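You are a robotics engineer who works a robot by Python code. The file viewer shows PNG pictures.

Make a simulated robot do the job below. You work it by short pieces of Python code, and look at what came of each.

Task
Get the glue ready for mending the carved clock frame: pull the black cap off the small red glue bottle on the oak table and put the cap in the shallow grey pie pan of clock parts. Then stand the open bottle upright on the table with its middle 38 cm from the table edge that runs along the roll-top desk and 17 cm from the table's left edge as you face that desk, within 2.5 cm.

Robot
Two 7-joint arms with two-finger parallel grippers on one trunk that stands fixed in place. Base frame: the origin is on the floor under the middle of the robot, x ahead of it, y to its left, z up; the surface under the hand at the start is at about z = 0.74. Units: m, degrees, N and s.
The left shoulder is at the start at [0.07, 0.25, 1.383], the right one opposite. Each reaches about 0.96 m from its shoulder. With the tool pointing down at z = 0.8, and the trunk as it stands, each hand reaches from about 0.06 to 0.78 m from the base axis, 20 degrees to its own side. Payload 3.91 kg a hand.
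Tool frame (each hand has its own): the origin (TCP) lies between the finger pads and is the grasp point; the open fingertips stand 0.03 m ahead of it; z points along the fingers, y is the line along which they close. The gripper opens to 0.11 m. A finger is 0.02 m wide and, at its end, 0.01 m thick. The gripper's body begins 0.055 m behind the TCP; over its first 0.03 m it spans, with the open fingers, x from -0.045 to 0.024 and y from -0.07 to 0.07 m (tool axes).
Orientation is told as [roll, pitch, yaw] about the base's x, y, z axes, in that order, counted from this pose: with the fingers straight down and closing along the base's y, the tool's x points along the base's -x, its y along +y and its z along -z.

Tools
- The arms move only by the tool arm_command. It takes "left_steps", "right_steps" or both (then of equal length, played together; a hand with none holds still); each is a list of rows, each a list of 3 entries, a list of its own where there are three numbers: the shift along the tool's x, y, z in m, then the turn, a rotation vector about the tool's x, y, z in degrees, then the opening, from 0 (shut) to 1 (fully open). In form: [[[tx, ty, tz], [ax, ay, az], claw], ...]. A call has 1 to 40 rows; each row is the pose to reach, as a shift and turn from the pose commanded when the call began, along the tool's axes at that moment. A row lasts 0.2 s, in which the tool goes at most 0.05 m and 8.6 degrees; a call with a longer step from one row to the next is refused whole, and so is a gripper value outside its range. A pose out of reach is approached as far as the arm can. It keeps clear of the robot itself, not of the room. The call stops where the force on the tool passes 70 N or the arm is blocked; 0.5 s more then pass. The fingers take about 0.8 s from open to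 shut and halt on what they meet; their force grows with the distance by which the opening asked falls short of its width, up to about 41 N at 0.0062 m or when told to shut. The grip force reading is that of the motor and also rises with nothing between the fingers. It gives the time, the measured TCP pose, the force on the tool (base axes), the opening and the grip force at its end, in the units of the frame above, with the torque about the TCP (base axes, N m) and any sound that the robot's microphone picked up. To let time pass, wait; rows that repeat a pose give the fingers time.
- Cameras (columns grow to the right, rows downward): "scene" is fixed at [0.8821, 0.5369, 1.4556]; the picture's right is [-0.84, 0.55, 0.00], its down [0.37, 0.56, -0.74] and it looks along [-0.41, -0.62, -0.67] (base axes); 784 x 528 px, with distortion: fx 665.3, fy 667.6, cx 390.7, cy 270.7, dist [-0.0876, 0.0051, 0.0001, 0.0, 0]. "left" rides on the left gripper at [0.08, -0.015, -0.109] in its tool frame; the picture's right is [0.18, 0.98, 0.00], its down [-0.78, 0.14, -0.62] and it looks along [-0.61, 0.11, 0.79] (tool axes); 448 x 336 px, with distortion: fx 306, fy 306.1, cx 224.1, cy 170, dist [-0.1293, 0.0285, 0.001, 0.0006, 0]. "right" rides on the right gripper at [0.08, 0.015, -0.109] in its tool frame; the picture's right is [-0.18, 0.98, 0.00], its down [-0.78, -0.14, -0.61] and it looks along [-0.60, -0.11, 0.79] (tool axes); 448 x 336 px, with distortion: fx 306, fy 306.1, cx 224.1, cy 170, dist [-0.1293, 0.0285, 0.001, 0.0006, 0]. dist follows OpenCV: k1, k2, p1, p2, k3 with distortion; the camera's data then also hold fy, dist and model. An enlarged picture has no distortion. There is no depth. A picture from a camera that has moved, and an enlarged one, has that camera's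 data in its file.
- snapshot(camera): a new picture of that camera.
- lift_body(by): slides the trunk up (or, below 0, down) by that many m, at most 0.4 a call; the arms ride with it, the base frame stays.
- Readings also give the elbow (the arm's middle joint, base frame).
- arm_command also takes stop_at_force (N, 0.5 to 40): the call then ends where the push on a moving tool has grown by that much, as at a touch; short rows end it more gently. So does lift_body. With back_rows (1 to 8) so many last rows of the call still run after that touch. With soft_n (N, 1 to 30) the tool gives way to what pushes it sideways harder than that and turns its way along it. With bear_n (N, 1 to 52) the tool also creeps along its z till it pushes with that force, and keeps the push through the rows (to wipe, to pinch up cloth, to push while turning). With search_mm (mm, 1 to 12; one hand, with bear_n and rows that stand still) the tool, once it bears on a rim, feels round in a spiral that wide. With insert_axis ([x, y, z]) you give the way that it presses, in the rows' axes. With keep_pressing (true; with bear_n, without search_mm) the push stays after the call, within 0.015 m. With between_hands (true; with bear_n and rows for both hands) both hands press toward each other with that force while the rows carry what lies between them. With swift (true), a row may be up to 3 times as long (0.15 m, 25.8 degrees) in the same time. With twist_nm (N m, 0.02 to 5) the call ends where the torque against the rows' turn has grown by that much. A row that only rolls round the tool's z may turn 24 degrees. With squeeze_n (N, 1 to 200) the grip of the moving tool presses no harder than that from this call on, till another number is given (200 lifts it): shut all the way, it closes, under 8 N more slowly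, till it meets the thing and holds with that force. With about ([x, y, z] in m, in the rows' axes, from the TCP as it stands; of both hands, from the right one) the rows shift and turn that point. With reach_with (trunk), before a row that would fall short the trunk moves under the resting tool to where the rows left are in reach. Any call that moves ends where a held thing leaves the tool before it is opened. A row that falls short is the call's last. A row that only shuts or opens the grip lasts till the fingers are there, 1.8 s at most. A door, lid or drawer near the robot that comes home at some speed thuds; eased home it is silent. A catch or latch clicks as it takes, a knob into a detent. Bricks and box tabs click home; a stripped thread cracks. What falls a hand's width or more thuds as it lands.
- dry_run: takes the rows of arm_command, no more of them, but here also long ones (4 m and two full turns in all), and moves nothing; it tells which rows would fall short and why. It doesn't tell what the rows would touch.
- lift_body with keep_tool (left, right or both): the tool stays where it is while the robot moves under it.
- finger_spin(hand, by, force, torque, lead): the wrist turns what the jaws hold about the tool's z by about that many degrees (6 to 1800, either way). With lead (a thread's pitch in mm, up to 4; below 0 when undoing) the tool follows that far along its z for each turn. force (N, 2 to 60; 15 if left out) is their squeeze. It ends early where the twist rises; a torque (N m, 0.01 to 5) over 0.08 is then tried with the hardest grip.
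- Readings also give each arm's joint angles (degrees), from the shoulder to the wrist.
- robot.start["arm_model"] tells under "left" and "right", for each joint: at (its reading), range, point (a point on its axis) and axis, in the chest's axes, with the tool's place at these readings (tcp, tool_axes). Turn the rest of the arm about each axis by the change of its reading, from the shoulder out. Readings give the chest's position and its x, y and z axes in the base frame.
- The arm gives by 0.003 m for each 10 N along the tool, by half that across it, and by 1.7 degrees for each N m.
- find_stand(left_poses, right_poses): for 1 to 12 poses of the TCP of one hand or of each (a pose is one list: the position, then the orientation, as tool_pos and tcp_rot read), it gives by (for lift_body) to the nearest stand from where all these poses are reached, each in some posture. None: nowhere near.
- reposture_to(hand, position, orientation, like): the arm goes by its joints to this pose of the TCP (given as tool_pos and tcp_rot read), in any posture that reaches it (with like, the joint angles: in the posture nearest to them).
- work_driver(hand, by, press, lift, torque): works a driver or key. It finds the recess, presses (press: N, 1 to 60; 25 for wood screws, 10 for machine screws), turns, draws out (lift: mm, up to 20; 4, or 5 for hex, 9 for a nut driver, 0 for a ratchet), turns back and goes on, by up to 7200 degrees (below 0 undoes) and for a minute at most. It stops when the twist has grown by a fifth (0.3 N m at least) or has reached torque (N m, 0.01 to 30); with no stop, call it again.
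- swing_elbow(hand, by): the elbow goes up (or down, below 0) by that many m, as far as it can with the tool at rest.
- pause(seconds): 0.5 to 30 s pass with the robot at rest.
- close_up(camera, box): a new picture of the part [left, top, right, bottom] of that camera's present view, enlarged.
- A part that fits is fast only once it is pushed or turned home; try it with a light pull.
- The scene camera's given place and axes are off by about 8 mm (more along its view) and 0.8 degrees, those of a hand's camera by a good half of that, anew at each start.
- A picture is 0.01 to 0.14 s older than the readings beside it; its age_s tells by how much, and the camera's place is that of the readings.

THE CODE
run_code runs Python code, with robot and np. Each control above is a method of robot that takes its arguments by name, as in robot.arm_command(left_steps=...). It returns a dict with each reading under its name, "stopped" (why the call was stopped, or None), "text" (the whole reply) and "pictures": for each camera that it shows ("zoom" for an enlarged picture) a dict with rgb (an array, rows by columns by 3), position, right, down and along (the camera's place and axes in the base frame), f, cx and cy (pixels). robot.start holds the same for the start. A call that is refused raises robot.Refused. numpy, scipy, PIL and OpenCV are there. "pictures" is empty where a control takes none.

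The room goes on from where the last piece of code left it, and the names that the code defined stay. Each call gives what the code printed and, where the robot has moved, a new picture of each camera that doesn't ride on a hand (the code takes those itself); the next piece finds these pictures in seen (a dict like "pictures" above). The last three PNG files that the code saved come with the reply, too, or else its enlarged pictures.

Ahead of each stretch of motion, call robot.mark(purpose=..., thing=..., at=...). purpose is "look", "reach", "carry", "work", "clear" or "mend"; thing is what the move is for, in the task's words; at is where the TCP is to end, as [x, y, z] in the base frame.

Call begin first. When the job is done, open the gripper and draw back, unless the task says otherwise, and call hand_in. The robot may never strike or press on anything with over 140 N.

Request:
begin()

```text
The code runs in /workdir/runs/start0.
time_s: 0.0
left_tool_pos: [0.5982, 0.347, 1.0886]
left_tcp_rot: [0.0, 0.0, 0.1]
left_wrist_force: [-0.7, 0.7, 0.7]
left_torque: [0.0, 0.02, -0.02]
left_gripper_width: 0.11
left_finger_force: 0.0
left_joint angles: [39.9, 40.6, -30.3, 96.4, 54.0, -111.2, 29.1]
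left_elbow: [0.281, 0.5017, 1.1537]
right_tool_pos: [0.6366, -0.2725, 1.0389]
right_tcp_rot: [0.0, 0.0, 0.0]
right_wrist_force: [-0.4, 0.0, -0.1]
right_torque: [0.01, 0.0, -0.01]
right_gripper_width: 0.1103
right_finger_force: 0.0
right_joint angles: [60.5, 42.1, -68.3, 87.9, 68.4, -90.0, 41.6]
right_elbow: [0.3452, -0.5048, 1.2379]
trunk travel left (down, up): [-0.818, 0.122]
chest position: [0.006, -0.0008, 1.3835]
chest axes: [[1.0, 0.0, -0.004], [0.0, 1.0, -0.0001], [0.004, 0.0001, 1.0]]
at 0 s; pictures: scene
```

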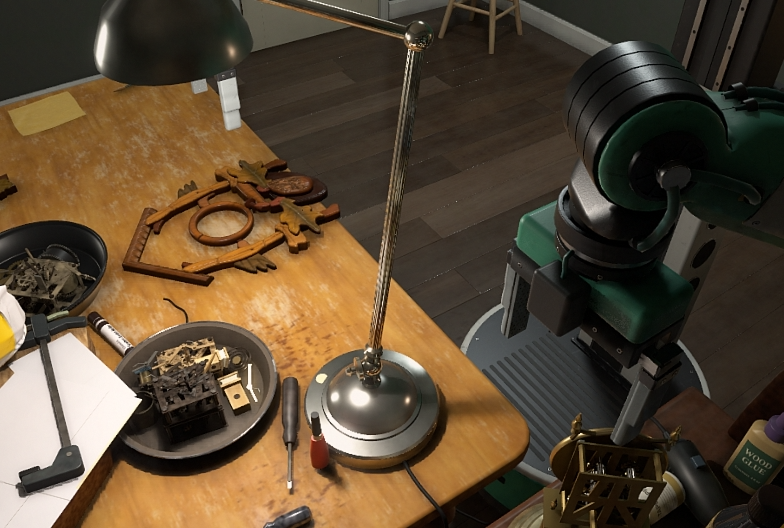

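```python
from PIL import Image
import cv2
def save(p,name,s=1):
    im=Image.fromarray(p['rgb'])
    if s!=1: im=im.resize((int(im.width*s),int(im.height*s)),Image.LANCZOS)
    im.save(name)
print(robot.start.keys())
print(robot.start['arm_model'])
P={}
for c in ['scene','left','right']:
    r=robot.snapshot(camera=c)
    p=r['pictures'][c]; P[c]=p
    print(c,{k:v for k,v in p.items() if k!='rgb'})
    save(p,c+'0.png',2)
```

```text
dict_keys(['stopped', 'text', 'time_s', 'left_tool_pos', 'left_tcp_rot', 'left_wrist_force', 'left_torque', 'left_gripper_width', 'left_finger_force', 'left_joint angles', 'left_elbow', 'right_tool_pos', 'right_tcp_rot', 'right_wrist_force', 'right_torque', 'right_gripper_width', 'right_finger_force', 'right_joint angles', 'right_elbow', 'trunk travel left (down, up)', 'chest position', 'chest axes', 'pictures', 'arm_model'])
{'left': {'at': [39.87, 40.57, -30.29, 96.41, 54.0, -111.23, 29.13], 'range': [[-66.0, 170.0], [-23.0, 147.0], [-147.0, 147.0], [2.0, 144.0], [-164.0, 164.0], [-115.0, 115.0], [-172.0, 172.0]], 'point': [[0.0645, 0.1742, 0.0006], [0.0645, 0.2498, 0.0006], [0.1232, 0.3279, -0.0691], [0.2776, 0.5023, -0.2256], [0.3854, 0.4607, -0.1929], [0.5896, 0.3466, -0.1003], [0.59, 0.3467, -0.1553]], 'axis': [[0.0, -1.0, -0.0001], [0.7649, -0.0001, 0.6441], [-0.4893, -0.6505, 0.5809], [-0.0241, -0.6558, -0.7545], [-0.8117, 0.4534, -0.3682], [-0.4863, -0.8738, -0.004], [-0.0076, -0.0003, 1.0]], 'slides': [False, False, False, False, False, False, False], 'tcp': [0.591, 0.3467, -0.2903], 'tool_axes': [[-1.0, -0.0006, -0.0076], [-0.0006, 1.0, 0.0003], [0.0076, 0.0003, -1.0]]}, 'right': {'at': [60.53, 42.1, -68.32, 87.85, 68.43, -89.96, 41.57], 'range': [[-66.0, 170.0], [-23.0, 147.0], [-147.0, 147.0], [2.0, 144.0], [-164.0, 164.0], [-115.0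, 115.0], [-172.0, 172.0]], 'point': [[0.0645, -0.1746, 0.0006], [0.0645, -0.2502, 0.0006], [0.1421, -0.3306, -0.0429], [0.3379, -0.5046, -0.1441], [0.4388, -0.4399, -0.1508], [0.627, -0.2729, -0.1497], [0.6274, -0.2729, -0.2047]], 'axis': [[0.0, -1.0, -0.0001], [-0.4885, 0.0001, -0.8726], [0.6474, -0.6704, -0.3625], [0.2379, -0.2742, 0.9318], [0.7479, 0.6638, 0.0044], [0.6638, -0.7479, 0.0051], [0.0072, -0.0003, -1.0]], 'slides': [False, False, False, False, False, False, False], 'tcp': [0.6284, -0.2729, -0.3397], 'tool_axes': [[-1.0, -0.0004, -0.0072], [-0.0004, 1.0, -0.0003], [0.0072, -0.0003, -1.0]]}}
scene {'position': array([0.8821, 0.5369, 1.4556]), 'right': array([-0.8356,  0.5493,  0.    ]), 'down': array([ 0.3672,  0.5586, -0.7437]), 'along': array([-0.4085, -0.6215, -0.6685]), 'f': 665.3, 'cx': 390.7, 'cy': 270.7, 'fy': 667.6, 'dist': array([-0.0876,  0.0051,  0.0001,  0.    ,  0.    ]), 'model': 'radial', 'age_s': 0.037}
left {'position': array([0.5209, 0.3328, 1.1961]), 'right': array([-1.808e-01,  9.835e-01,  4.000e-04]), 'down': array([0.7765, 0.1425, 0.6139]), 'along': array([ 0.6036,  0.1113, -0.7895]), 'f': 306.0, 'cx': 224.1, 'cy': 170.0, 'fy': 306.1, 'dist': array([-0.1293,  0.0285,  0.001 ,  0.0006,  0.    ]), 'model': 'radial', 'age_s': 0.022}
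right {'position': array([ 0.5565, -0.2575,  1.1457]), 'right': array([ 1.766e-01,  9.843e-01, -6.000e-04]), 'down': array([ 0.7764, -0.1389,  0.6147]), 'along': array([ 0.605 , -0.1091, -0.7887]), 'f': 306.0, 'cx': 224.1, 'cy': 170.0, 'fy': 306.1, 'dist': array([-0.1293,  0.0285,  0.001 ,  0.0006,  0.    ]), 'model': 'radial', 'age_s': 0.026}
at 0 s; pictures: scene0.png, left0.png, right0.png
```

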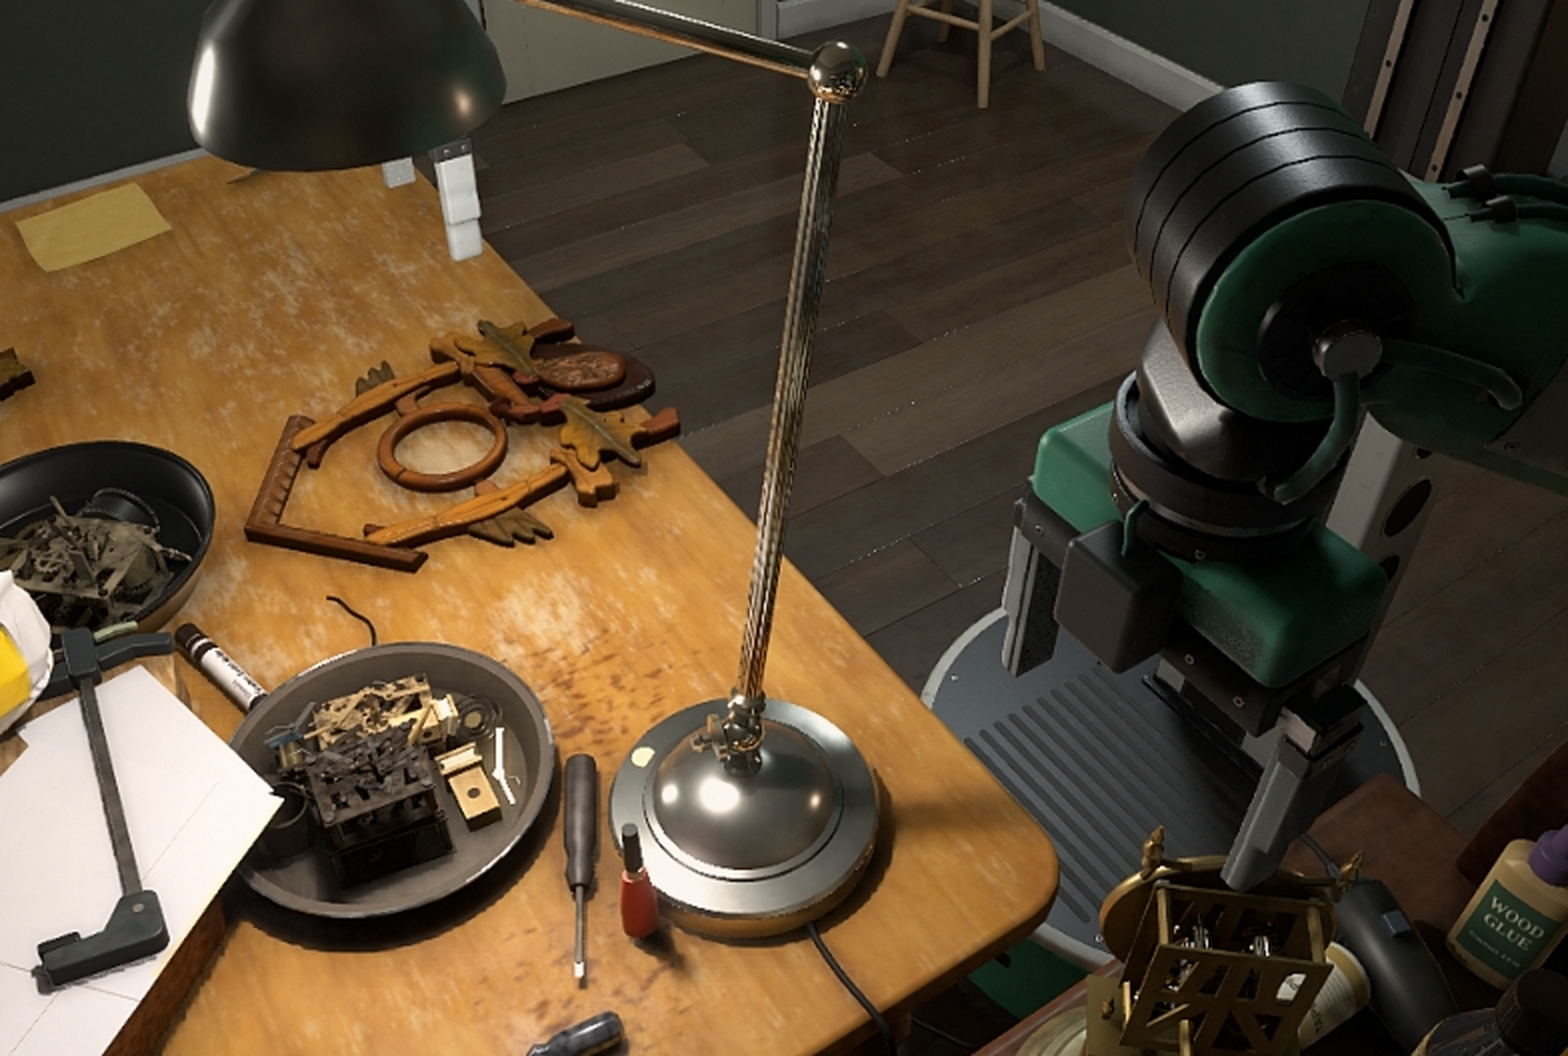

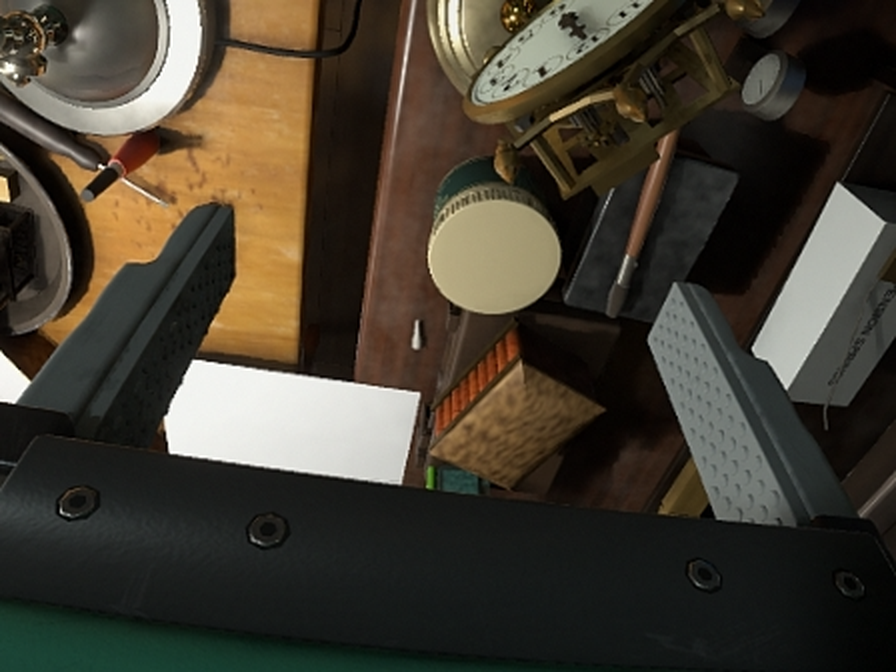

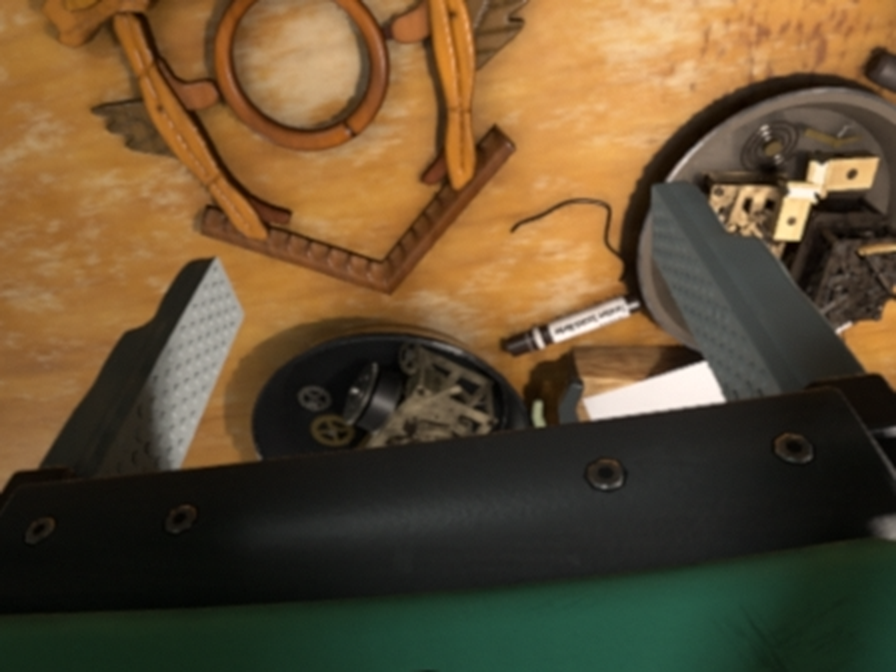

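```python
def ray(p,u,v):
    K=np.array([[p['f'],0,p['cx']],[0,p.get('fy',p['f']),p['cy']],[0,0,1.]])
    d=p.get('dist',None)
    if d is None: d=np.zeros(5)
    xy=cv2.undistortPointsIter(np.array([[[u,v]]],float),K,np.array(d,float),None,None,(cv2.TERM_CRITERIA_COUNT|cv2.TERM_CRITERIA_EPS,100,1e-10))[0,0]
    r=xy[0]*np.array(p['right'])+xy[1]*np.array(p['down'])+np.array(p['along'])
    return np.array(p['position'],float),r/np.linalg.norm(r)
def onz(p,u,v,z=0.74):
    o,r=ray(p,u,v); return o+r*(z-o[2])/r[2]
def proj(p,X):
    X=np.atleast_2d(np.array(X,float))-p['position']
    c=np.stack([X@p['right'],X@p['down'],X@p['along']],1)
    K=np.array([[p['f'],0,p['cx']],[0,p.get('fy',p['f']),p['cy']],[0,0,1.]])
    d=p.get('dist',None)
    if d is None: d=np.zeros(5)
    return cv2.projectPoints(c,np.zeros(3),np.zeros(3),K,np.array(d,float))[0][:,0]
def tri(*obs):
    A=np.zeros((3,3));b=np.zeros(3);R=[]
    for p,u,v in obs:
        o,r=ray(p,u,v);M=np.eye(3)-np.outer(r,r);A+=M;b+=M@o;R.append((o,r,M))
    X=np.linalg.solve(A,b)
    return X,[round(float(np.linalg.norm(M@(X-o))),4) for o,r,M in R]
np.set_printoptions(precision=4,suppress=True)
z1=robot.close_up(camera='scene',box=[270,390,370,490])['pictures']['zoom']
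z2=robot.close_up(camera='left',box=[20,45,110,125])['pictures']['zoom']
z3=robot.close_up(camera='scene',box=[100,300,320,480])['pictures']['zoom']
for z in (z1,z2,z3): print(z['rgb'].shape,{k:v for k,v in z.items() if k!='rgb'})
```

```text
(527, 784, 3) {'position': array([0.8821, 0.5369, 1.4556]), 'right': array([-0.8356,  0.5493,  0.    ]), 'down': array([ 0.3672,  0.5586, -0.7437]), 'along': array([-0.4085, -0.6215, -0.6685]), 'f': 3436.7, 'cx': 761.1, 'cy': -616.1, 'age_s': 0.037}
(333, 448, 3) {'position': array([0.5209, 0.3328, 1.1961]), 'right': array([-0.1808,  0.9835,  0.0004]), 'down': array([0.7765, 0.1425, 0.6139]), 'along': array([ 0.6036,  0.1113, -0.7895]), 'f': 1130.3, 'cx': 849.5, 'cy': 502.9, 'age_s': 0.022}
(527, 784, 3) {'position': array([0.8821, 0.5369, 1.4556]), 'right': array([-0.8356,  0.5493,  0.    ]), 'down': array([ 0.3672,  0.5586, -0.7437]), 'along': array([-0.4085, -0.6215, -0.6685]), 'f': 1896.5, 'cx': 918.4, 'cy': -83.6, 'age_s': 0.037}
at 0 s; pictures: 005_zoom.png, 006_zoom.png, 007_zoom.png
```

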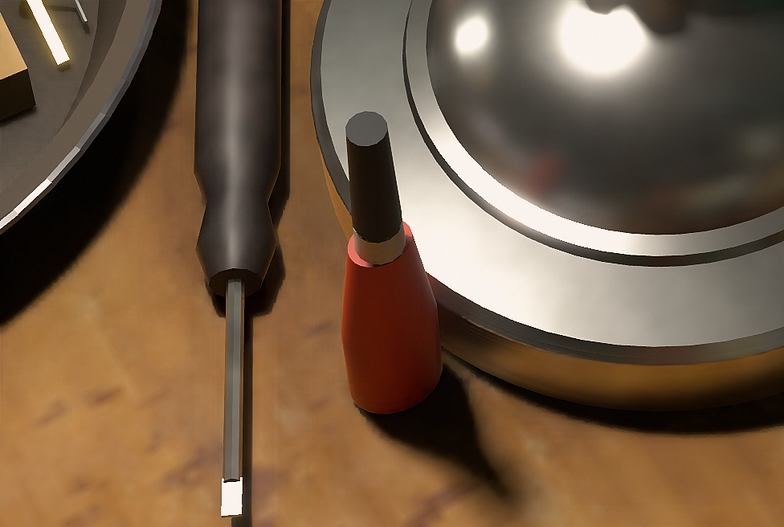

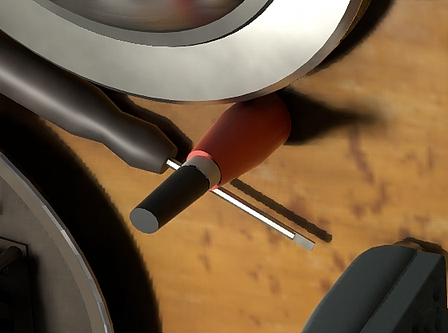

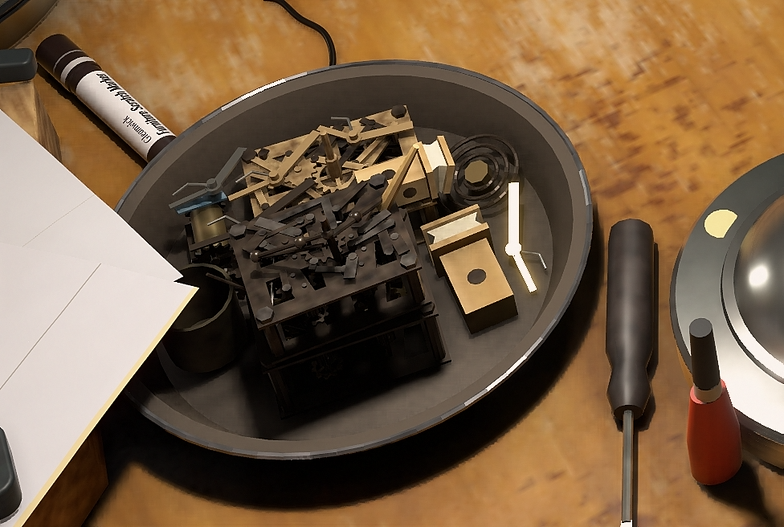

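```python
S,L,R=P['scene'],P['left'],P['right']
print('cap top',tri((z1,366.5,129),(z2,144,220)))
print('cap bottom',tri((z1,378,222),(z2,195,180)))
print('driver tip',tri((z1,231,515),(z2,313,246)))
print('bottle base',onz(z1,396,378),onz(z2,264,115))
print('frame apex',tri((S,247/2,537/2),(R,391/2,292/2)))
print('frame end',tri((S,416/2,571/2),(R,515/2,148/2)))
print('wire end',tri((S,328/2,597/2),(R,512/2,231/2)))
print('cable at lamp', tri((S,809/2,925/2),(L,218/2,42/2)))
for z in (0.74,):
  print('left edge',[onz(S,u/2,v/2,z) for u,v in [(490,245),(550,308),(690,455),(750,520),(850,625),(950,730),(1030,815)]])
  print('desk edge',[onz(S,u/2,v/2,z) for u,v in [(1030,920),(950,970),(900,1000),(830,1045)]])
  print('desk edge L',[onz(L,u/2,v/2,z) for u,v in [(320,10),(314,100),(307,200),(302,300),(299,355)]])
print('lamp base',onz(S,745/2,810/2,0.76),onz(S,610/2,810/2,0.76),onz(S,880/2,810/2,0.76))
print('lamp foot joint',tri((S,742/2,715/2),(L,15/2,50/2)))
print('pan',[onz(S,u/2,v/2,0.77) for u,v in [(400,642),(555,750),(360,915),(230,790)]])
```

```text
cap top (array([0.7129, 0.132 , 0.8522]), [0.004, 0.004])
cap bottom (array([0.7129, 0.1327, 0.8188]), [0.0045, 0.0045])
driver tip (array([0.7614, 0.1472, 0.7644]), [0.005, 0.005])
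bottle base [0.7092 0.1172 0.74  ] [0.7173 0.129  0.74  ]
frame apex (array([ 0.8067, -0.3488,  0.7555]), [0.0042, 0.0042])
frame end (array([ 0.7078, -0.2406,  0.7545]), [0.0014, 0.0014])
wire end (array([ 0.7731, -0.2511,  0.7516]), [0.0042, 0.0042])
cable at lamp (array([0.631 , 0.1904, 0.7632]), [0.0045, 0.0045])
left edge [array([ 0.4457, -0.7005,  0.74  ]), array([ 0.4471, -0.5485,  0.74  ]), array([ 0.4497, -0.2653,  0.74  ]), array([ 0.452 , -0.1644,  0.74  ]), array([ 0.4532, -0.0217,  0.74  ]), array([0.4543, 0.1   , 0.74  ]), array([0.4556, 0.1861, 0.74  ])]
desk edge [array([0.5078, 0.2465, 0.74  ]), array([0.5703, 0.2459, 0.74  ]), array([0.607 , 0.2451, 0.74  ]), array([0.6574, 0.2456, 0.74  ])]
desk edge L [array([0.6031, 0.2585, 0.74  ]), array([0.6666, 0.2589, 0.74  ]), array([0.7488, 0.2584, 0.74  ]), array([0.8484, 0.2586, 0.74  ]), array([0.9138, 0.258 , 0.74  ])]
lamp base [0.6175 0.0918 0.76  ] [0.69   0.0445 0.76  ] [0.5452 0.1394 0.76  ]
lamp foot joint (array([0.6234, 0.1072, 0.8641]), [0.0057, 0.0057])
pan [array([ 0.7504, -0.1608,  0.77  ]), array([ 0.7005, -0.0112,  0.77  ]), array([0.8547, 0.0387, 0.77  ]), array([ 0.8939, -0.0961,  0.77  ])]
at 0 s; pictures: none, as the robot has not moved
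```

```python
def cu(c,box): return robot.close_up(camera=c,box=box)['pictures']['zoom']
z4=cu('scene',[80,0,290,140])
z5=cu('scene',[530,370,784,528])
z6=cu('left',[200,0,420,165])
```

```text
at 0 s; pictures: 008_zoom.png, 009_zoom.png, 010_zoom.png
```

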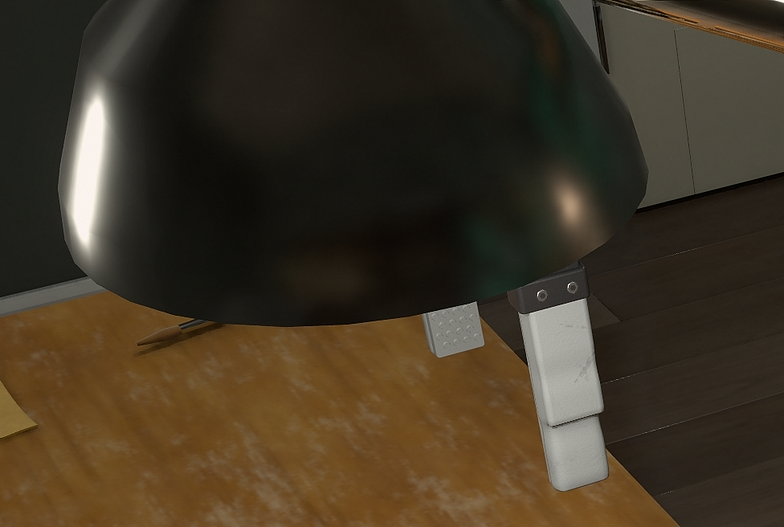

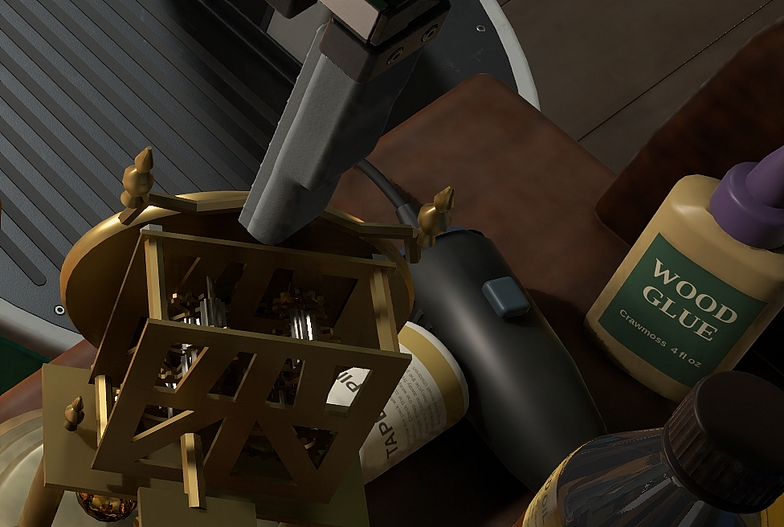

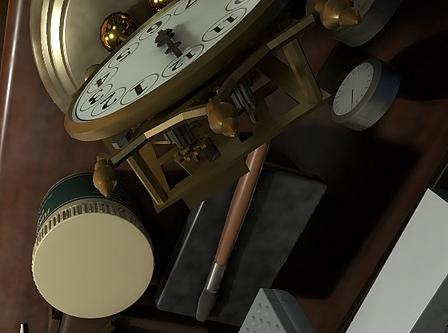

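```python
z7=cu('scene',[440,180,784,460])
z8=cu('scene',[250,0,460,140])
z9=cu('scene',[290,320,540,490])
```

```text
at 0 s; pictures: 011_zoom.png, 012_zoom.png, 013_zoom.png
```

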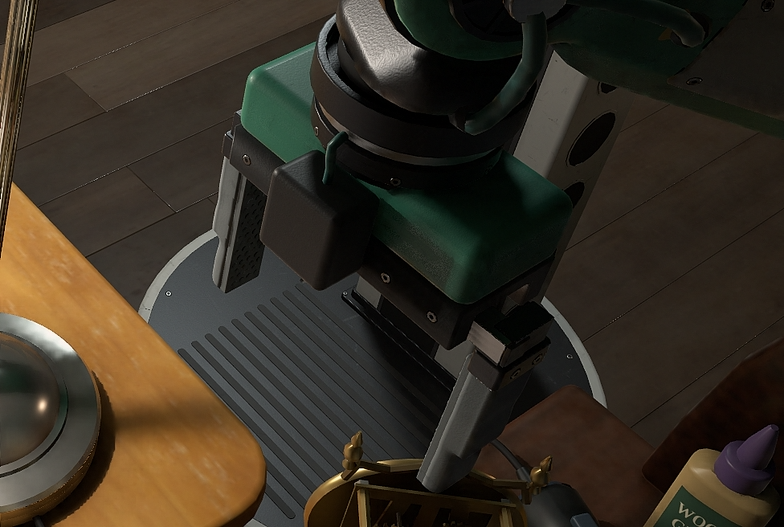

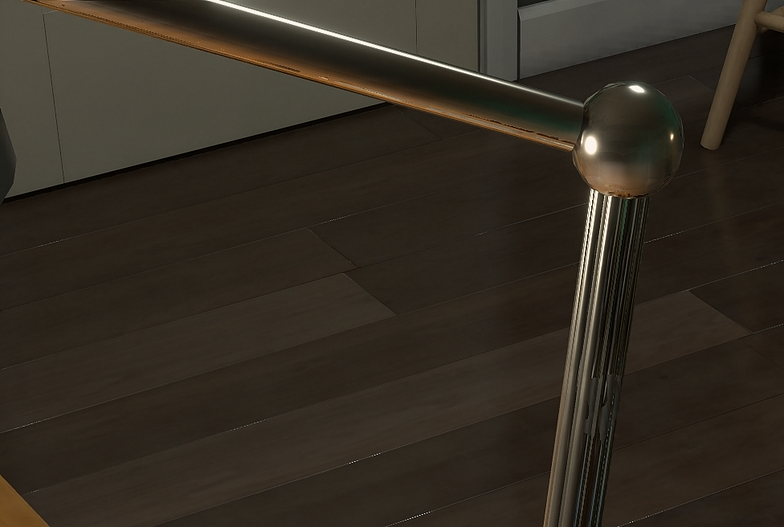

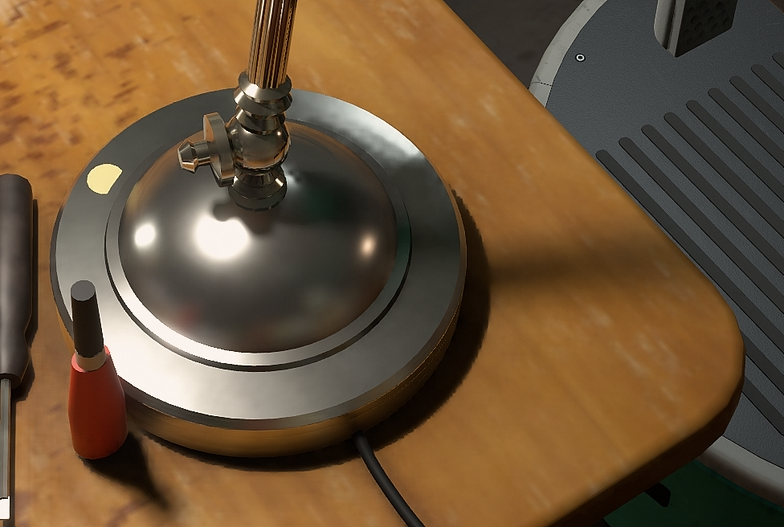

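```python
print(proj(z4,[[0.6466,-0.2075,1.0089],[0.6266,-0.2075,1.0089],[0.6466,-0.3275,1.0089],[0.6266,-0.3275,1.0089]]))
print(proj(z5,[[0.6082,0.402,1.0586],[0.6082,0.412,1.0586],[0.5882,0.412,1.0586]]))
print(proj(z7,[[0.6082,0.292,1.0586],[0.5882,0.292,1.0586],[0.6082,0.282,1.0586]]))
print('finial a',tri((z5,149,148),(z6,106,198)))
print('finial b',tri((z5,452,186),(z6,360,19)))
zr1=cu('right',[170,40,330,160])
zr2=cu('right',[320,20,448,130])
zl1=cu('left',[0,0,130,100])
save(zr1,'a.png',2);save(zr2,'b.png',2);save(zl1,'c.png',2)
```

```text
[[558.7144 523.1668]
 [609.7326 507.5795]
 [438.6527 391.036 ]
 [486.6673 377.8333]]
[[239.5469 228.6926]
 [271.4567 258.9822]
 [328.6733 219.3292]]
[[226.9089 302.0297]
 [261.2118 283.5092]
 [212.014  287.891 ]]
finial a (array([0.5891, 0.3622, 1.0298]), [0.001, 0.001])
finial b (array([0.5299, 0.4148, 1.0296]), [0.0018, 0.0018])
at 0 s; pictures: a.png, b.png, c.png
```

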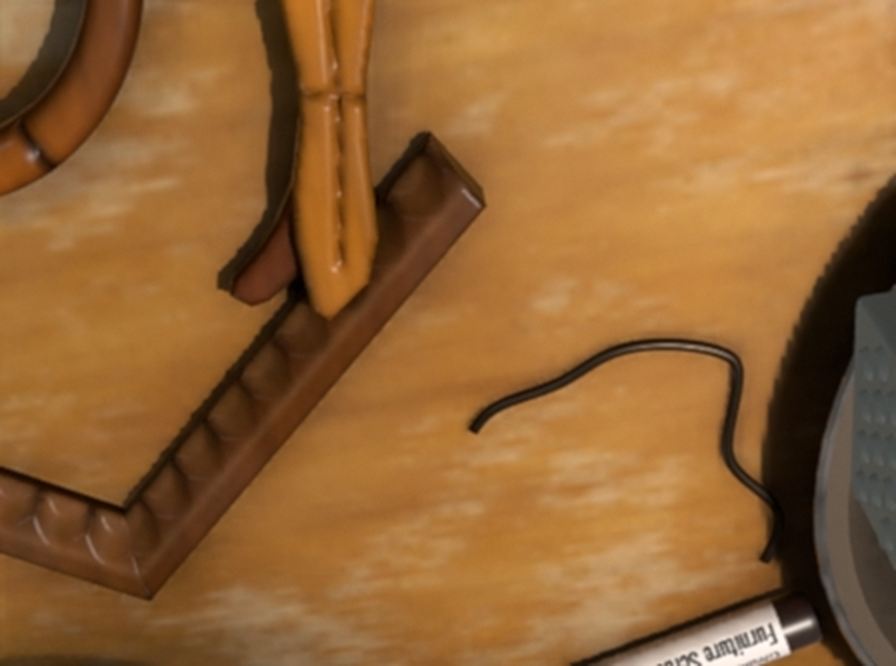

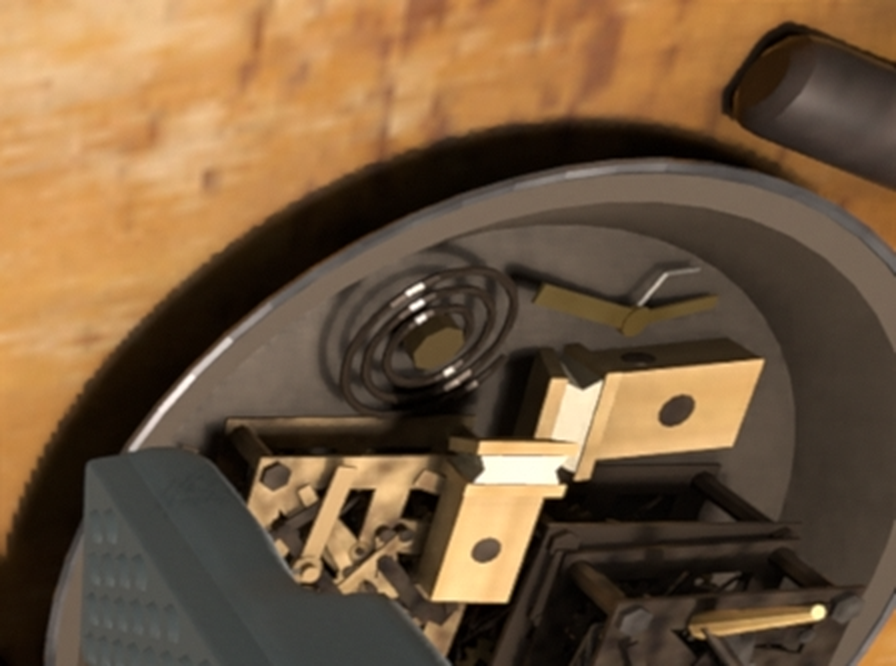

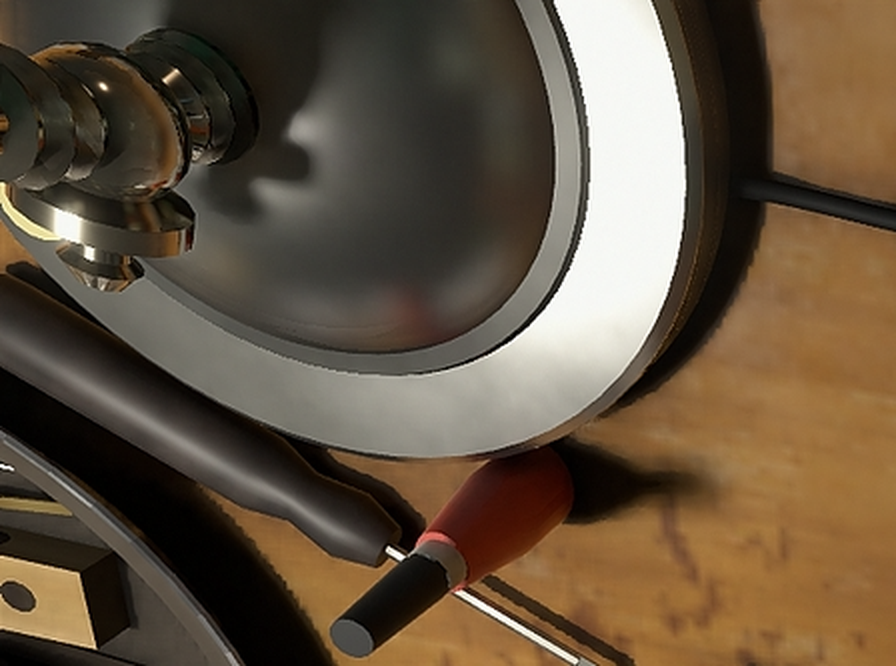

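```python
from PIL import ImageDraw
def mosaic(ps,name,s=2,cols=2):
    ims=[Image.fromarray(p['rgb']).resize((p['rgb'].shape[1]*s,p['rgb'].shape[0]*s),Image.LANCZOS) for p in ps]
    w,h=ims[0].size; rows=(len(ims)+cols-1)//cols
    M=Image.new('RGB',(w*cols,h*rows))
    for i,im in enumerate(ims): M.paste(im,((i%cols)*w,(i//cols)*h))
    M.save(name)
fl1=cu('left',[60,85,150,152]);fl2=cu('left',[300,125,390,192])
fr1=cu('right',[60,112,150,179]);fr2=cu('right',[300,75,390,142])
mosaic([fl1,fl2],'a.png');mosaic([fr1,fr2],'b.png')
z10=cu('scene',[110,195,260,325]); save(z10,'c.png',2)
for f,t,s in ((fl1,[0.5982,0.347,1.0886],-1),(fl2,[0.5982,0.347,1.0886],1),(fr1,[0.6366,-0.2725,1.0389],-1),(fr2,[0.6366,-0.2725,1.0389],1)):
    t=np.array(t)
    print(2*proj(f,[t+[-.01,s*.055,-.03],t+[.01,s*.055,-.03],t+[-.01,s*.065,-.03]])+[896*(s>0),0])
```

```text
[[566.1215  90.1155]
 [579.5792 424.1687]
 [366.4215  56.6204]]
[[1197.3102   41.0832]
 [1064.1828  331.2337]
 [1367.1333   69.567 ]]
[[575.6782 213.3996]
 [706.3767 497.1585]
 [407.5182 240.5587]]
[[1189.158   244.5512]
 [1175.6208  570.7671]
 [1386.5359  212.6732]]
at 0 s; pictures: a.png, b.png, c.png
```

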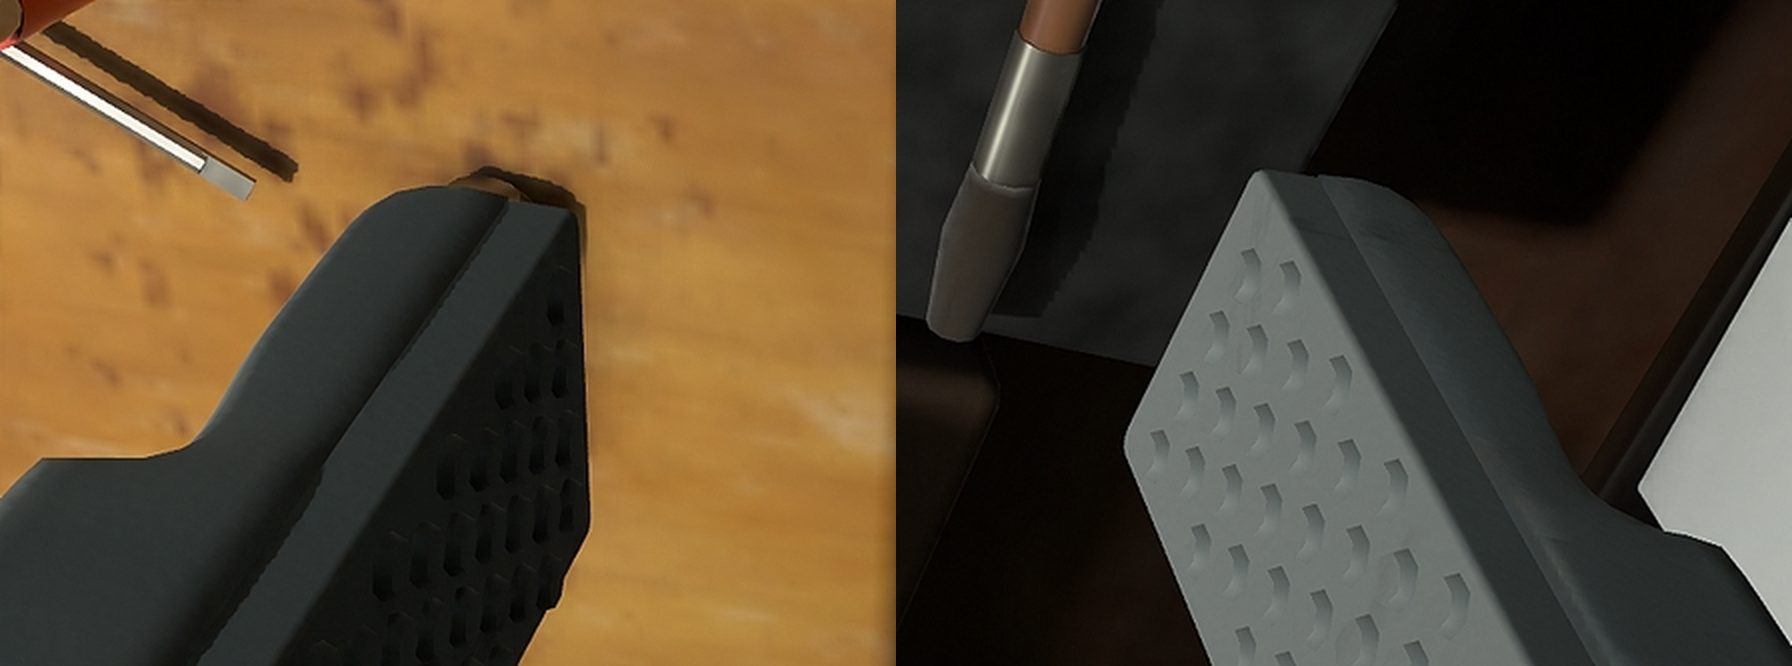

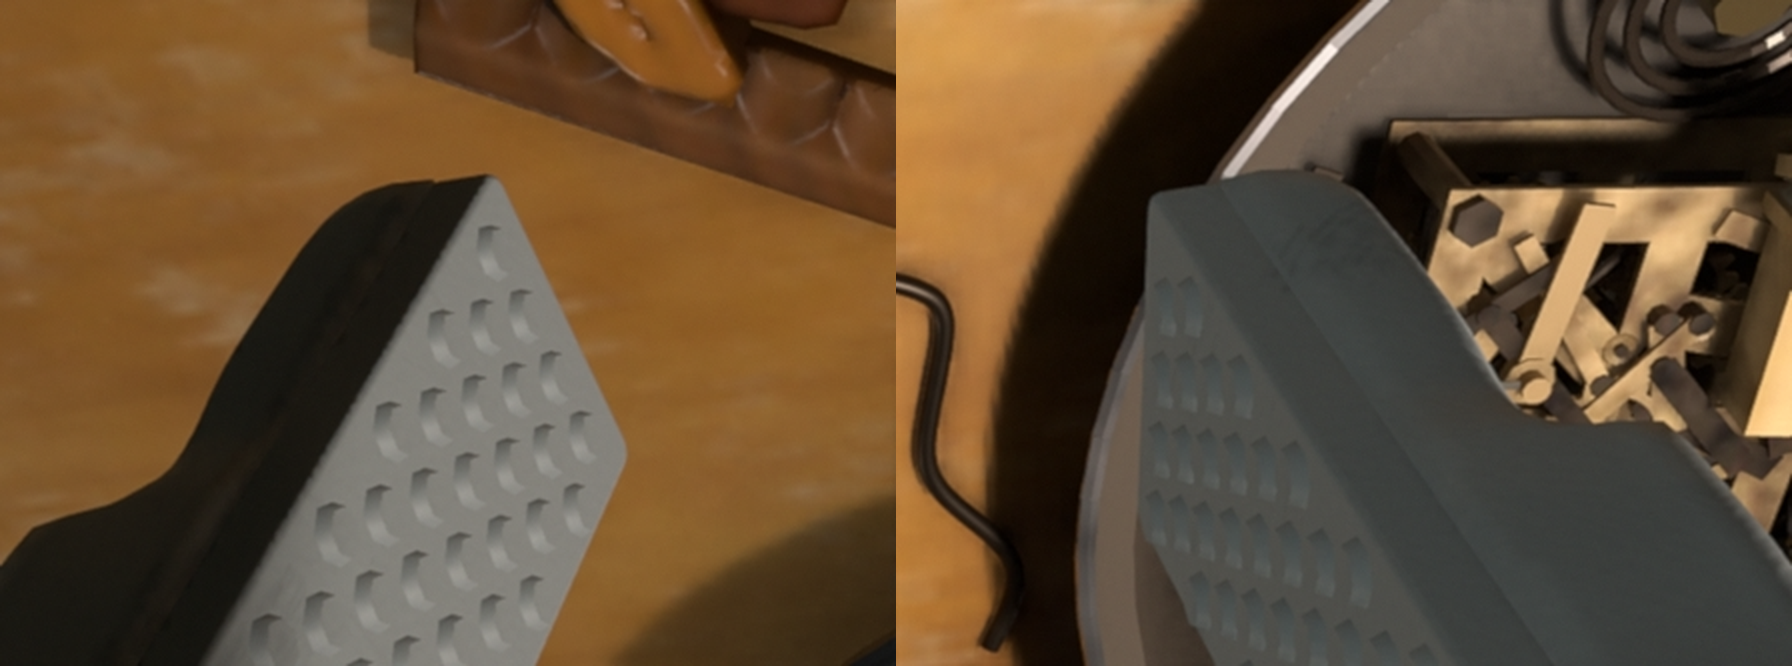

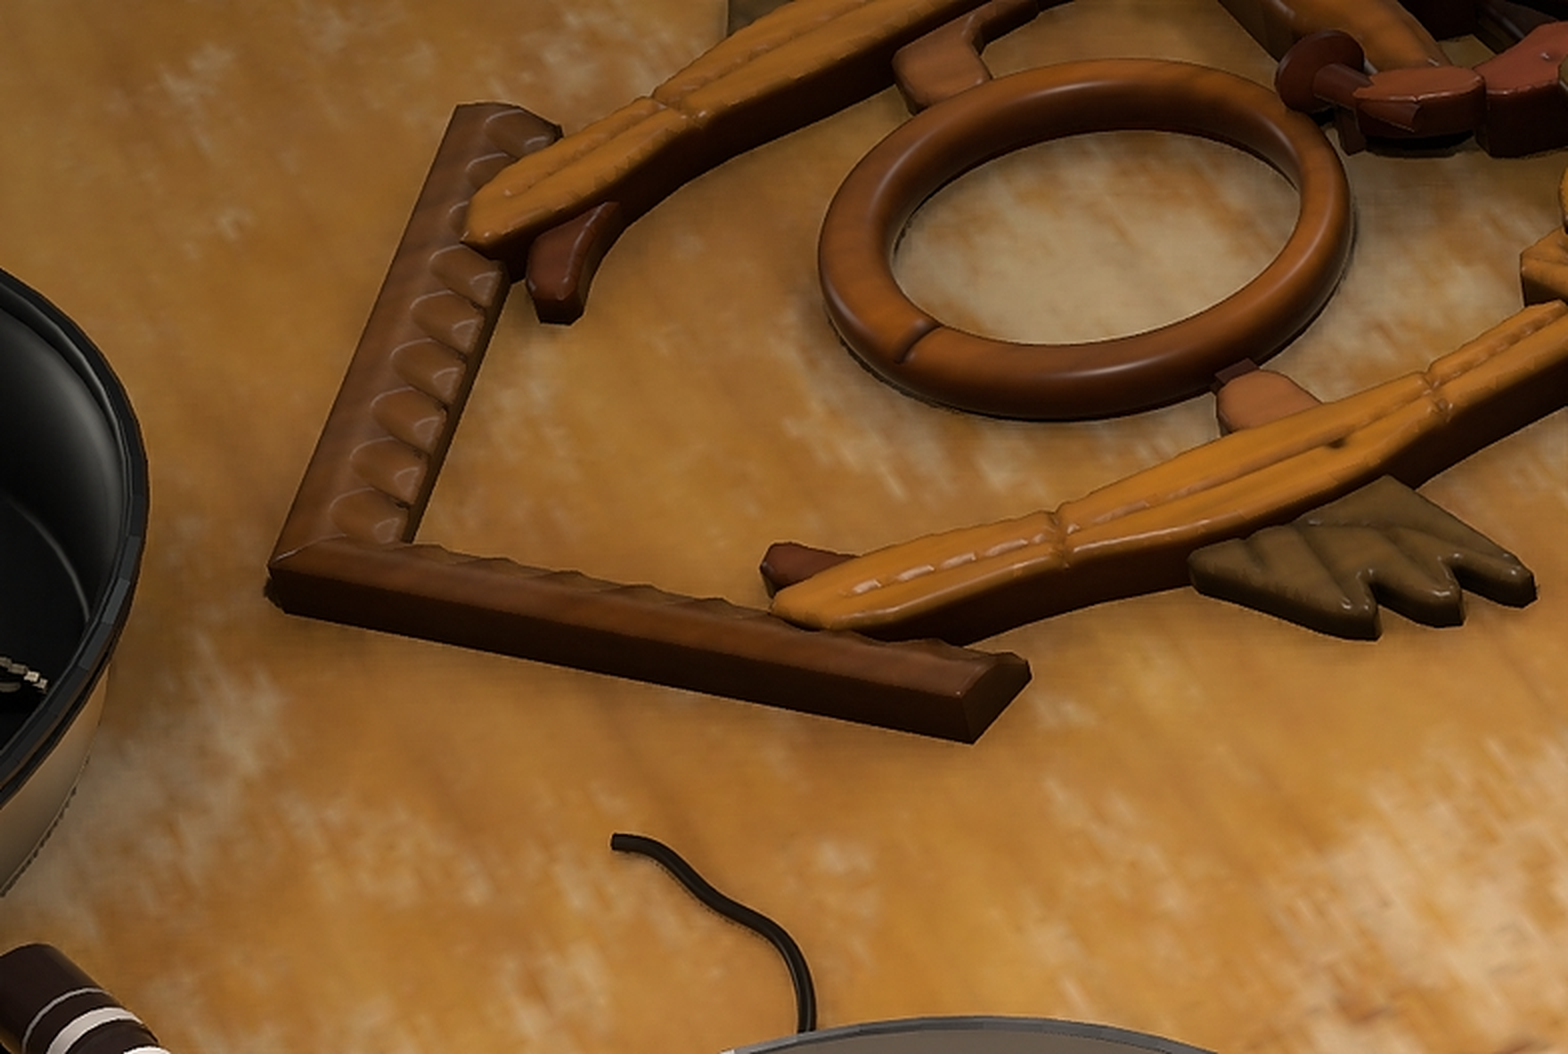

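```python
from scipy.spatial.transform import Rotation as Rot
from scipy.optimize import least_squares
R0=np.diag([-1.,1,-1])
def rpy2R(r): return Rot.from_euler('xyz',r,degrees=True).as_matrix()@R0
def R2rpy(M): return Rot.from_matrix(M@R0.T).as_euler('xyz',degrees=True)
def corr(p,c):
    A=np.stack([p['right'],p['down'],p['along']],1)
    U,_,Vt=np.linalg.svd(A);A=U@Vt
    B=A@Rot.from_rotvec(c[3:]).as_matrix()
    q=dict(p);q['position']=p['position']+A@c[:3];q['right'],q['down'],q['along']=B.T
    return q
tl=np.array([0.5982,0.347,1.0886]);tr=np.array([0.6366,-0.2725,1.0389])
# known points: (cam,pic,u,v,X,sigma_m)
KN=[('scene',z4,556,492,tr+[.01,.065,-.03],.001),('scene',z4,609,477,tr+[-.01,.065,-.03],.001),
('scene',z4,437,358,tr+[.01,-.055,-.03],.0007),('scene',z4,485,346,tr+[-.01,-.055,-.03],.0007),
('scene',z5,238,224,tl+[.01,.055,-.03],.0007),('scene',z7,226,294,tl+[.01,-.055,-.03],.0007),('scene',z7,260,274,tl+[-.01,-.055,-.03],.0007),
('left',fl1,578/2,208/2,tl+[-.01,-.055,-.03],.0005),('left',fl1,590/2,530/2,tl+[.01,-.055,-.03],.0005),
('left',fl2,364/2,166/2,tl+[-.01,.055,-.03],.0005),('left',fl2,226/2,445/2,tl+[.01,.055,-.03],.0005),
('right',fr1,494/2,171/2,tr+[-.01,-.055,-.03],.0005),('right',fr1,630/2,455/2,tr+[.01,-.055,-.03],.0005),
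('right',fr2,254/2,192/2,tr+[-.01,.055,-.03],.0005),('right',fr2,244/2,520/2,tr+[.01,.055,-.03],.0005)]
TIE={'hole':[('scene',z3,477,277),('right',zr2,677/2,410/2),('left',zl1,9,298)],
'coil':[('scene',z3,476,172),('right',zr2,219,171.5)],
'bc1':[('scene',z3,515,295),('right',zr2,382.5,179.5),('left',zl1,40,286)],
'bc2':[('scene',z3,466,313),('right',zr2,367.5,223),('left',zl1,47.5,324)],
'hole2':[('scene',z3,410,192),('right',zr2,243,274.5)],
'lever':[('scene',z3,546,269),('right',zr2,349.5,135)],
'captop':[('scene',z1,366.5,129),('left',z2,144,220)],
'driver':[('scene',z1,231,515),('left',z2,313,246)],
'fa':[('scene',z5,149,148),('left',z6,106,198)],
'fb':[('scene',z5,452,186),('left',z6,360,19)],
'apex':[('scene',z10,270/2,566/2),('right',zr1,75,299)],
'fend':[('scene',z10,962/2,697/2),('right',zr1,484/2,205/2)],
'wire':[('scene',z10,612/2,842/2),('right',zr1,473/2,431/2)],
'cross':[('scene',z10,1058/2,535/2),('right',zr1,336/2,94/2)],
'knob':[('scene',z9,181,160),('left',zl1,53,144)],
}
CI={'scene':0,'left':1,'right':2}
def bundle(verbose=True):
    names=list(TIE)
    X0=np.concatenate([tri(*[(o[1],o[2],o[3]) for o in TIE[n]])[0] for n in names])
    def res(x,show=False):
        C=x[:18].reshape(3,6);X=x[18:].reshape(-1,3);out=[]
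        out+=list(C[0]/[.006,.006,.012,.01,.01,.01])
        for i in (1,2): out+=list(C[i]/[.003,.003,.006,.006,.006,.006])
        for c,p,u,v,Y,s in KN:
            q=corr(p,C[CI[c]]);e=(proj(q,Y)[0]-[u,v])/q['f']*((Y-q['position'])@q['along'])
            out+=list(e/s)
            if show: print(c,'known',e*1000)
        for n,Y in zip(names,X):
            es=[]
            for c,p,u,v in TIE[n]:
                q=corr(p,C[CI[c]]);e=(proj(q,Y)[0]-[u,v])/q['f']*((Y-q['position'])@q['along'])
                out+=list(e/.0007);es.append(np.round(e*1000,1))
            if show: print(n,Y,es)
        return np.array(out)
    s=least_squares(res,np.r_[np.zeros(18),X0],x_scale=.01,loss='soft_l1')
    res(s.x,verbose)
    return s.x[:18].reshape(3,6),dict(zip(names,s.x[18:].reshape(-1,3)))
CC,PT=bundle()
print(CC[:,:3]*1000,np.degrees(CC[:,3:]))
cs=lambda p:corr(p,CC[0]);cl=lambda p:corr(p,CC[1]);cr=lambda p:corr(p,CC[2])
```

```text
scene known [0.315 0.214]
scene known [-0.2595  0.1169]
scene known [-0.1916 -0.0314]
scene known [-0.0288 -0.3866]
scene known [-0.2868 -1.0876]
scene known [0.1584 0.0077]
scene known [0.3861 0.7499]
left known [ 0.0392 -0.2399]
left known [0.1311 0.3145]
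left known [ 0.0008 -0.3652]
left known [-0.1345  0.1851]
right known [ 0.0489 -0.5675]
right known [ 0.124  -0.0601]
right known [0.0437 0.0961]
right known [-0.1693  0.5548]
hole [ 0.7607 -0.0038  0.759 ] [array([-0.1, -0.1]), array([0. , 0.1]), array([ 0.1, -0.1])]
coil [ 0.7354 -0.063   0.7553] [array([0.6, 0. ]), array([-0.1,  0.5])]
bc1 [0.7508 0.0141 0.7587] [array([-0.4, -0.1]), array([ 0.1, -0.1]), array([ 0.1, -0.2])]
bc2 [0.7726 0.0124 0.7597] [array([ 0.1, -0. ]), array([-0.1, -0. ]), array([0. , 0.2])]
hole2 [ 0.7785 -0.0541  0.7786] [array([-9.4, -0.1]), array([ 0.2, -1.6])]
lever [0.7306 0.     0.7472] [array([-0.2,  0. ]), array([ 0.1, -0.2])]
captop [0.7118 0.1282 0.8402] [array([0.1, 0.1]), array([-0.1,  0. ])]
driver [0.7611 0.1433 0.75  ] [array([0.1, 0.1]), array([-0.2,  0.1])]
fa [0.5862 0.3608 1.0219] [array([-0.3, -0.1]), array([ 0.3, -0.1])]
fb [0.5264 0.4138 1.0218] [array([ 0.2, -0. ]), array([-0.1,  0. ])]
apex [ 0.8119 -0.3437  0.7529] [array([0.4, 0.2]), array([-0.2,  0.4])]
fend [ 0.7123 -0.2364  0.7527] [array([-0.1, -0. ]), array([ 0. , -0.1])]
wire [ 0.7797 -0.2455  0.7421] [array([0.2, 0.1]), array([-0.1,  0.2])]
cross [ 0.6795 -0.268   0.7545] [array([0.1, 0. ]), array([-0.,  0.])]
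knob [0.6487 0.0898 0.8317] [array([0.1, 0.2]), array([-0.2,  0.1])]
[[-1.5209 -1.6278  2.3265]
 [-0.6249 -6.5054  3.7532]
 [ 2.2688  1.6961  3.1197]] [[-0.6627  0.1664 -0.4948]
 [ 0.0909 -0.4518 -0.1814]
 [-0.1681  0.3625 -0.2689]]
at 0 s; pictures: none, as the robot has not moved
```

```python
del TIE['hole2']
CC,PT=bundle(False)
print(CC[:,:3]*1000,np.degrees(CC[:,3:]));print(PT)
ZT=0.74
print('left edge',[onz(cs(S),u/2,v/2,ZT) for u,v in [(490,245),(550,308),(690,455),(750,520),(850,625),(950,730),(1030,815)]])
print('desk edge',[onz(cs(S),u/2,v/2,ZT) for u,v in [(1030,920),(950,970),(900,1000),(830,1045)]])
print('desk edge L',[onz(cl(L),u/2,v/2,ZT) for u,v in [(320,10),(314,100),(307,200),(302,300),(299,355)]])
B=PT['captop'].copy()
def circ(c,r,n=48):
    a=np.linspace(0,2*np.pi,n);return np.array(c)+np.stack([r*np.cos(a),r*np.sin(a),0*a],1)
def overlay(p,curves,name,s=2):
    im=Image.fromarray(p['rgb']);im=im.resize((im.width*s,im.height*s),Image.LANCZOS);d=ImageDraw.Draw(im)
    for c in curves:
        uv=(proj(p,c)+.5)*s-.5;d.line([tuple(x) for x in uv],fill=(0,255,255),width=1)
    im.save(name)
prof=[(0.74,.012),(0.76,.013),(0.795,.0085),(0.804,.0062),(B[2],.005)]
overlay(cs(z1),[circ([B[0],B[1],z],r) for z,r in prof],'a.png')
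overlay(cl(z2),[circ([B[0],B[1],z],r) for z,r in prof],'b.png',3)
# top view
def topview(p,z,name,x0=.4,x1=1.0,y0=-.4,y1=.35,res=.0006):
    xs=np.arange(x1,x0,-res);ys=np.arange(y1,y0,-res)
    G=np.stack(np.meshgrid(xs,ys,indexing='ij'),-1).reshape(-1,2)
    uv=proj(p,np.c_[G,np.full(len(G),z)]).reshape(len(xs),len(ys),2).astype(np.float32)
    im=Image.fromarray(cv2.remap(p['rgb'],uv[...,0],uv[...,1],cv2.INTER_CUBIC));d=ImageDraw.Draw(im)
    for x in np.arange(np.ceil(x0*20)/20,x1,.05):
        r=(x1-x)/res;d.line([(0,r),(im.width,r)],fill=(0,200,255));d.text((2,r),'%.2f'%x,fill=(0,255,255))
    for y in np.arange(np.ceil(y0*20)/20,y1,.05):
        c=(y1-y)/res;d.line([(c,0),(c,im.height)],fill=(0,200,255));d.text((c+2,2),'%.2f'%y,fill=(0,255,255))
    im.save(name)
topview(cs(S),ZT,'c.png')
```

```text
[[-1.3966 -1.0801  2.7677]
 [-0.6195 -6.5325  3.7656]
 [ 2.0535  1.7296  3.0714]] [[-0.6161  0.1634 -0.5287]
 [ 0.0805 -0.4533 -0.1922]
 [-0.1646  0.4263 -0.221 ]]
{'hole': array([ 0.7606, -0.0035,  0.7595]), 'coil': array([ 0.7353, -0.0627,  0.7558]), 'bc1': array([0.7507, 0.0144, 0.7592]), 'bc2': array([0.7725, 0.0127, 0.7602]), 'lever': array([0.7305, 0.0003, 0.7477]), 'captop': array([0.7117, 0.1284, 0.8406]), 'driver': array([0.7609, 0.1436, 0.7507]), 'fa': array([0.5861, 0.3608, 1.022 ]), 'fb': array([0.5264, 0.4137, 1.0219]), 'apex': array([ 0.8117, -0.3433,  0.7532]), 'fend': array([ 0.7122, -0.236 ,  0.7531]), 'wire': array([ 0.7795, -0.2451,  0.7425]), 'cross': array([ 0.6794, -0.2677,  0.755 ]), 'knob': array([0.6486, 0.0901, 0.8321])}
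left edge [array([ 0.4596, -0.666 ,  0.74  ]), array([ 0.4591, -0.5207,  0.74  ]), array([ 0.4583, -0.2477,  0.74  ]), array([ 0.4593, -0.1496,  0.74  ]), array([ 0.4588, -0.0104,  0.74  ]), array([0.4584, 0.1089, 0.74  ]), array([0.4587, 0.1937, 0.74  ])]
desk edge [array([0.5099, 0.2535, 0.74  ]), array([0.5721, 0.2533, 0.74  ]), array([0.6086, 0.2526, 0.74  ]), array([0.6586, 0.2534, 0.74  ])]
desk edge L [array([0.5991, 0.2544, 0.74  ]), array([0.6618, 0.2547, 0.74  ]), array([0.7428, 0.254 , 0.74  ]), array([0.8411, 0.254 , 0.74  ]), array([0.9056, 0.2533, 0.74  ])]
at 0 s; pictures: a.png, b.png, c.png
```

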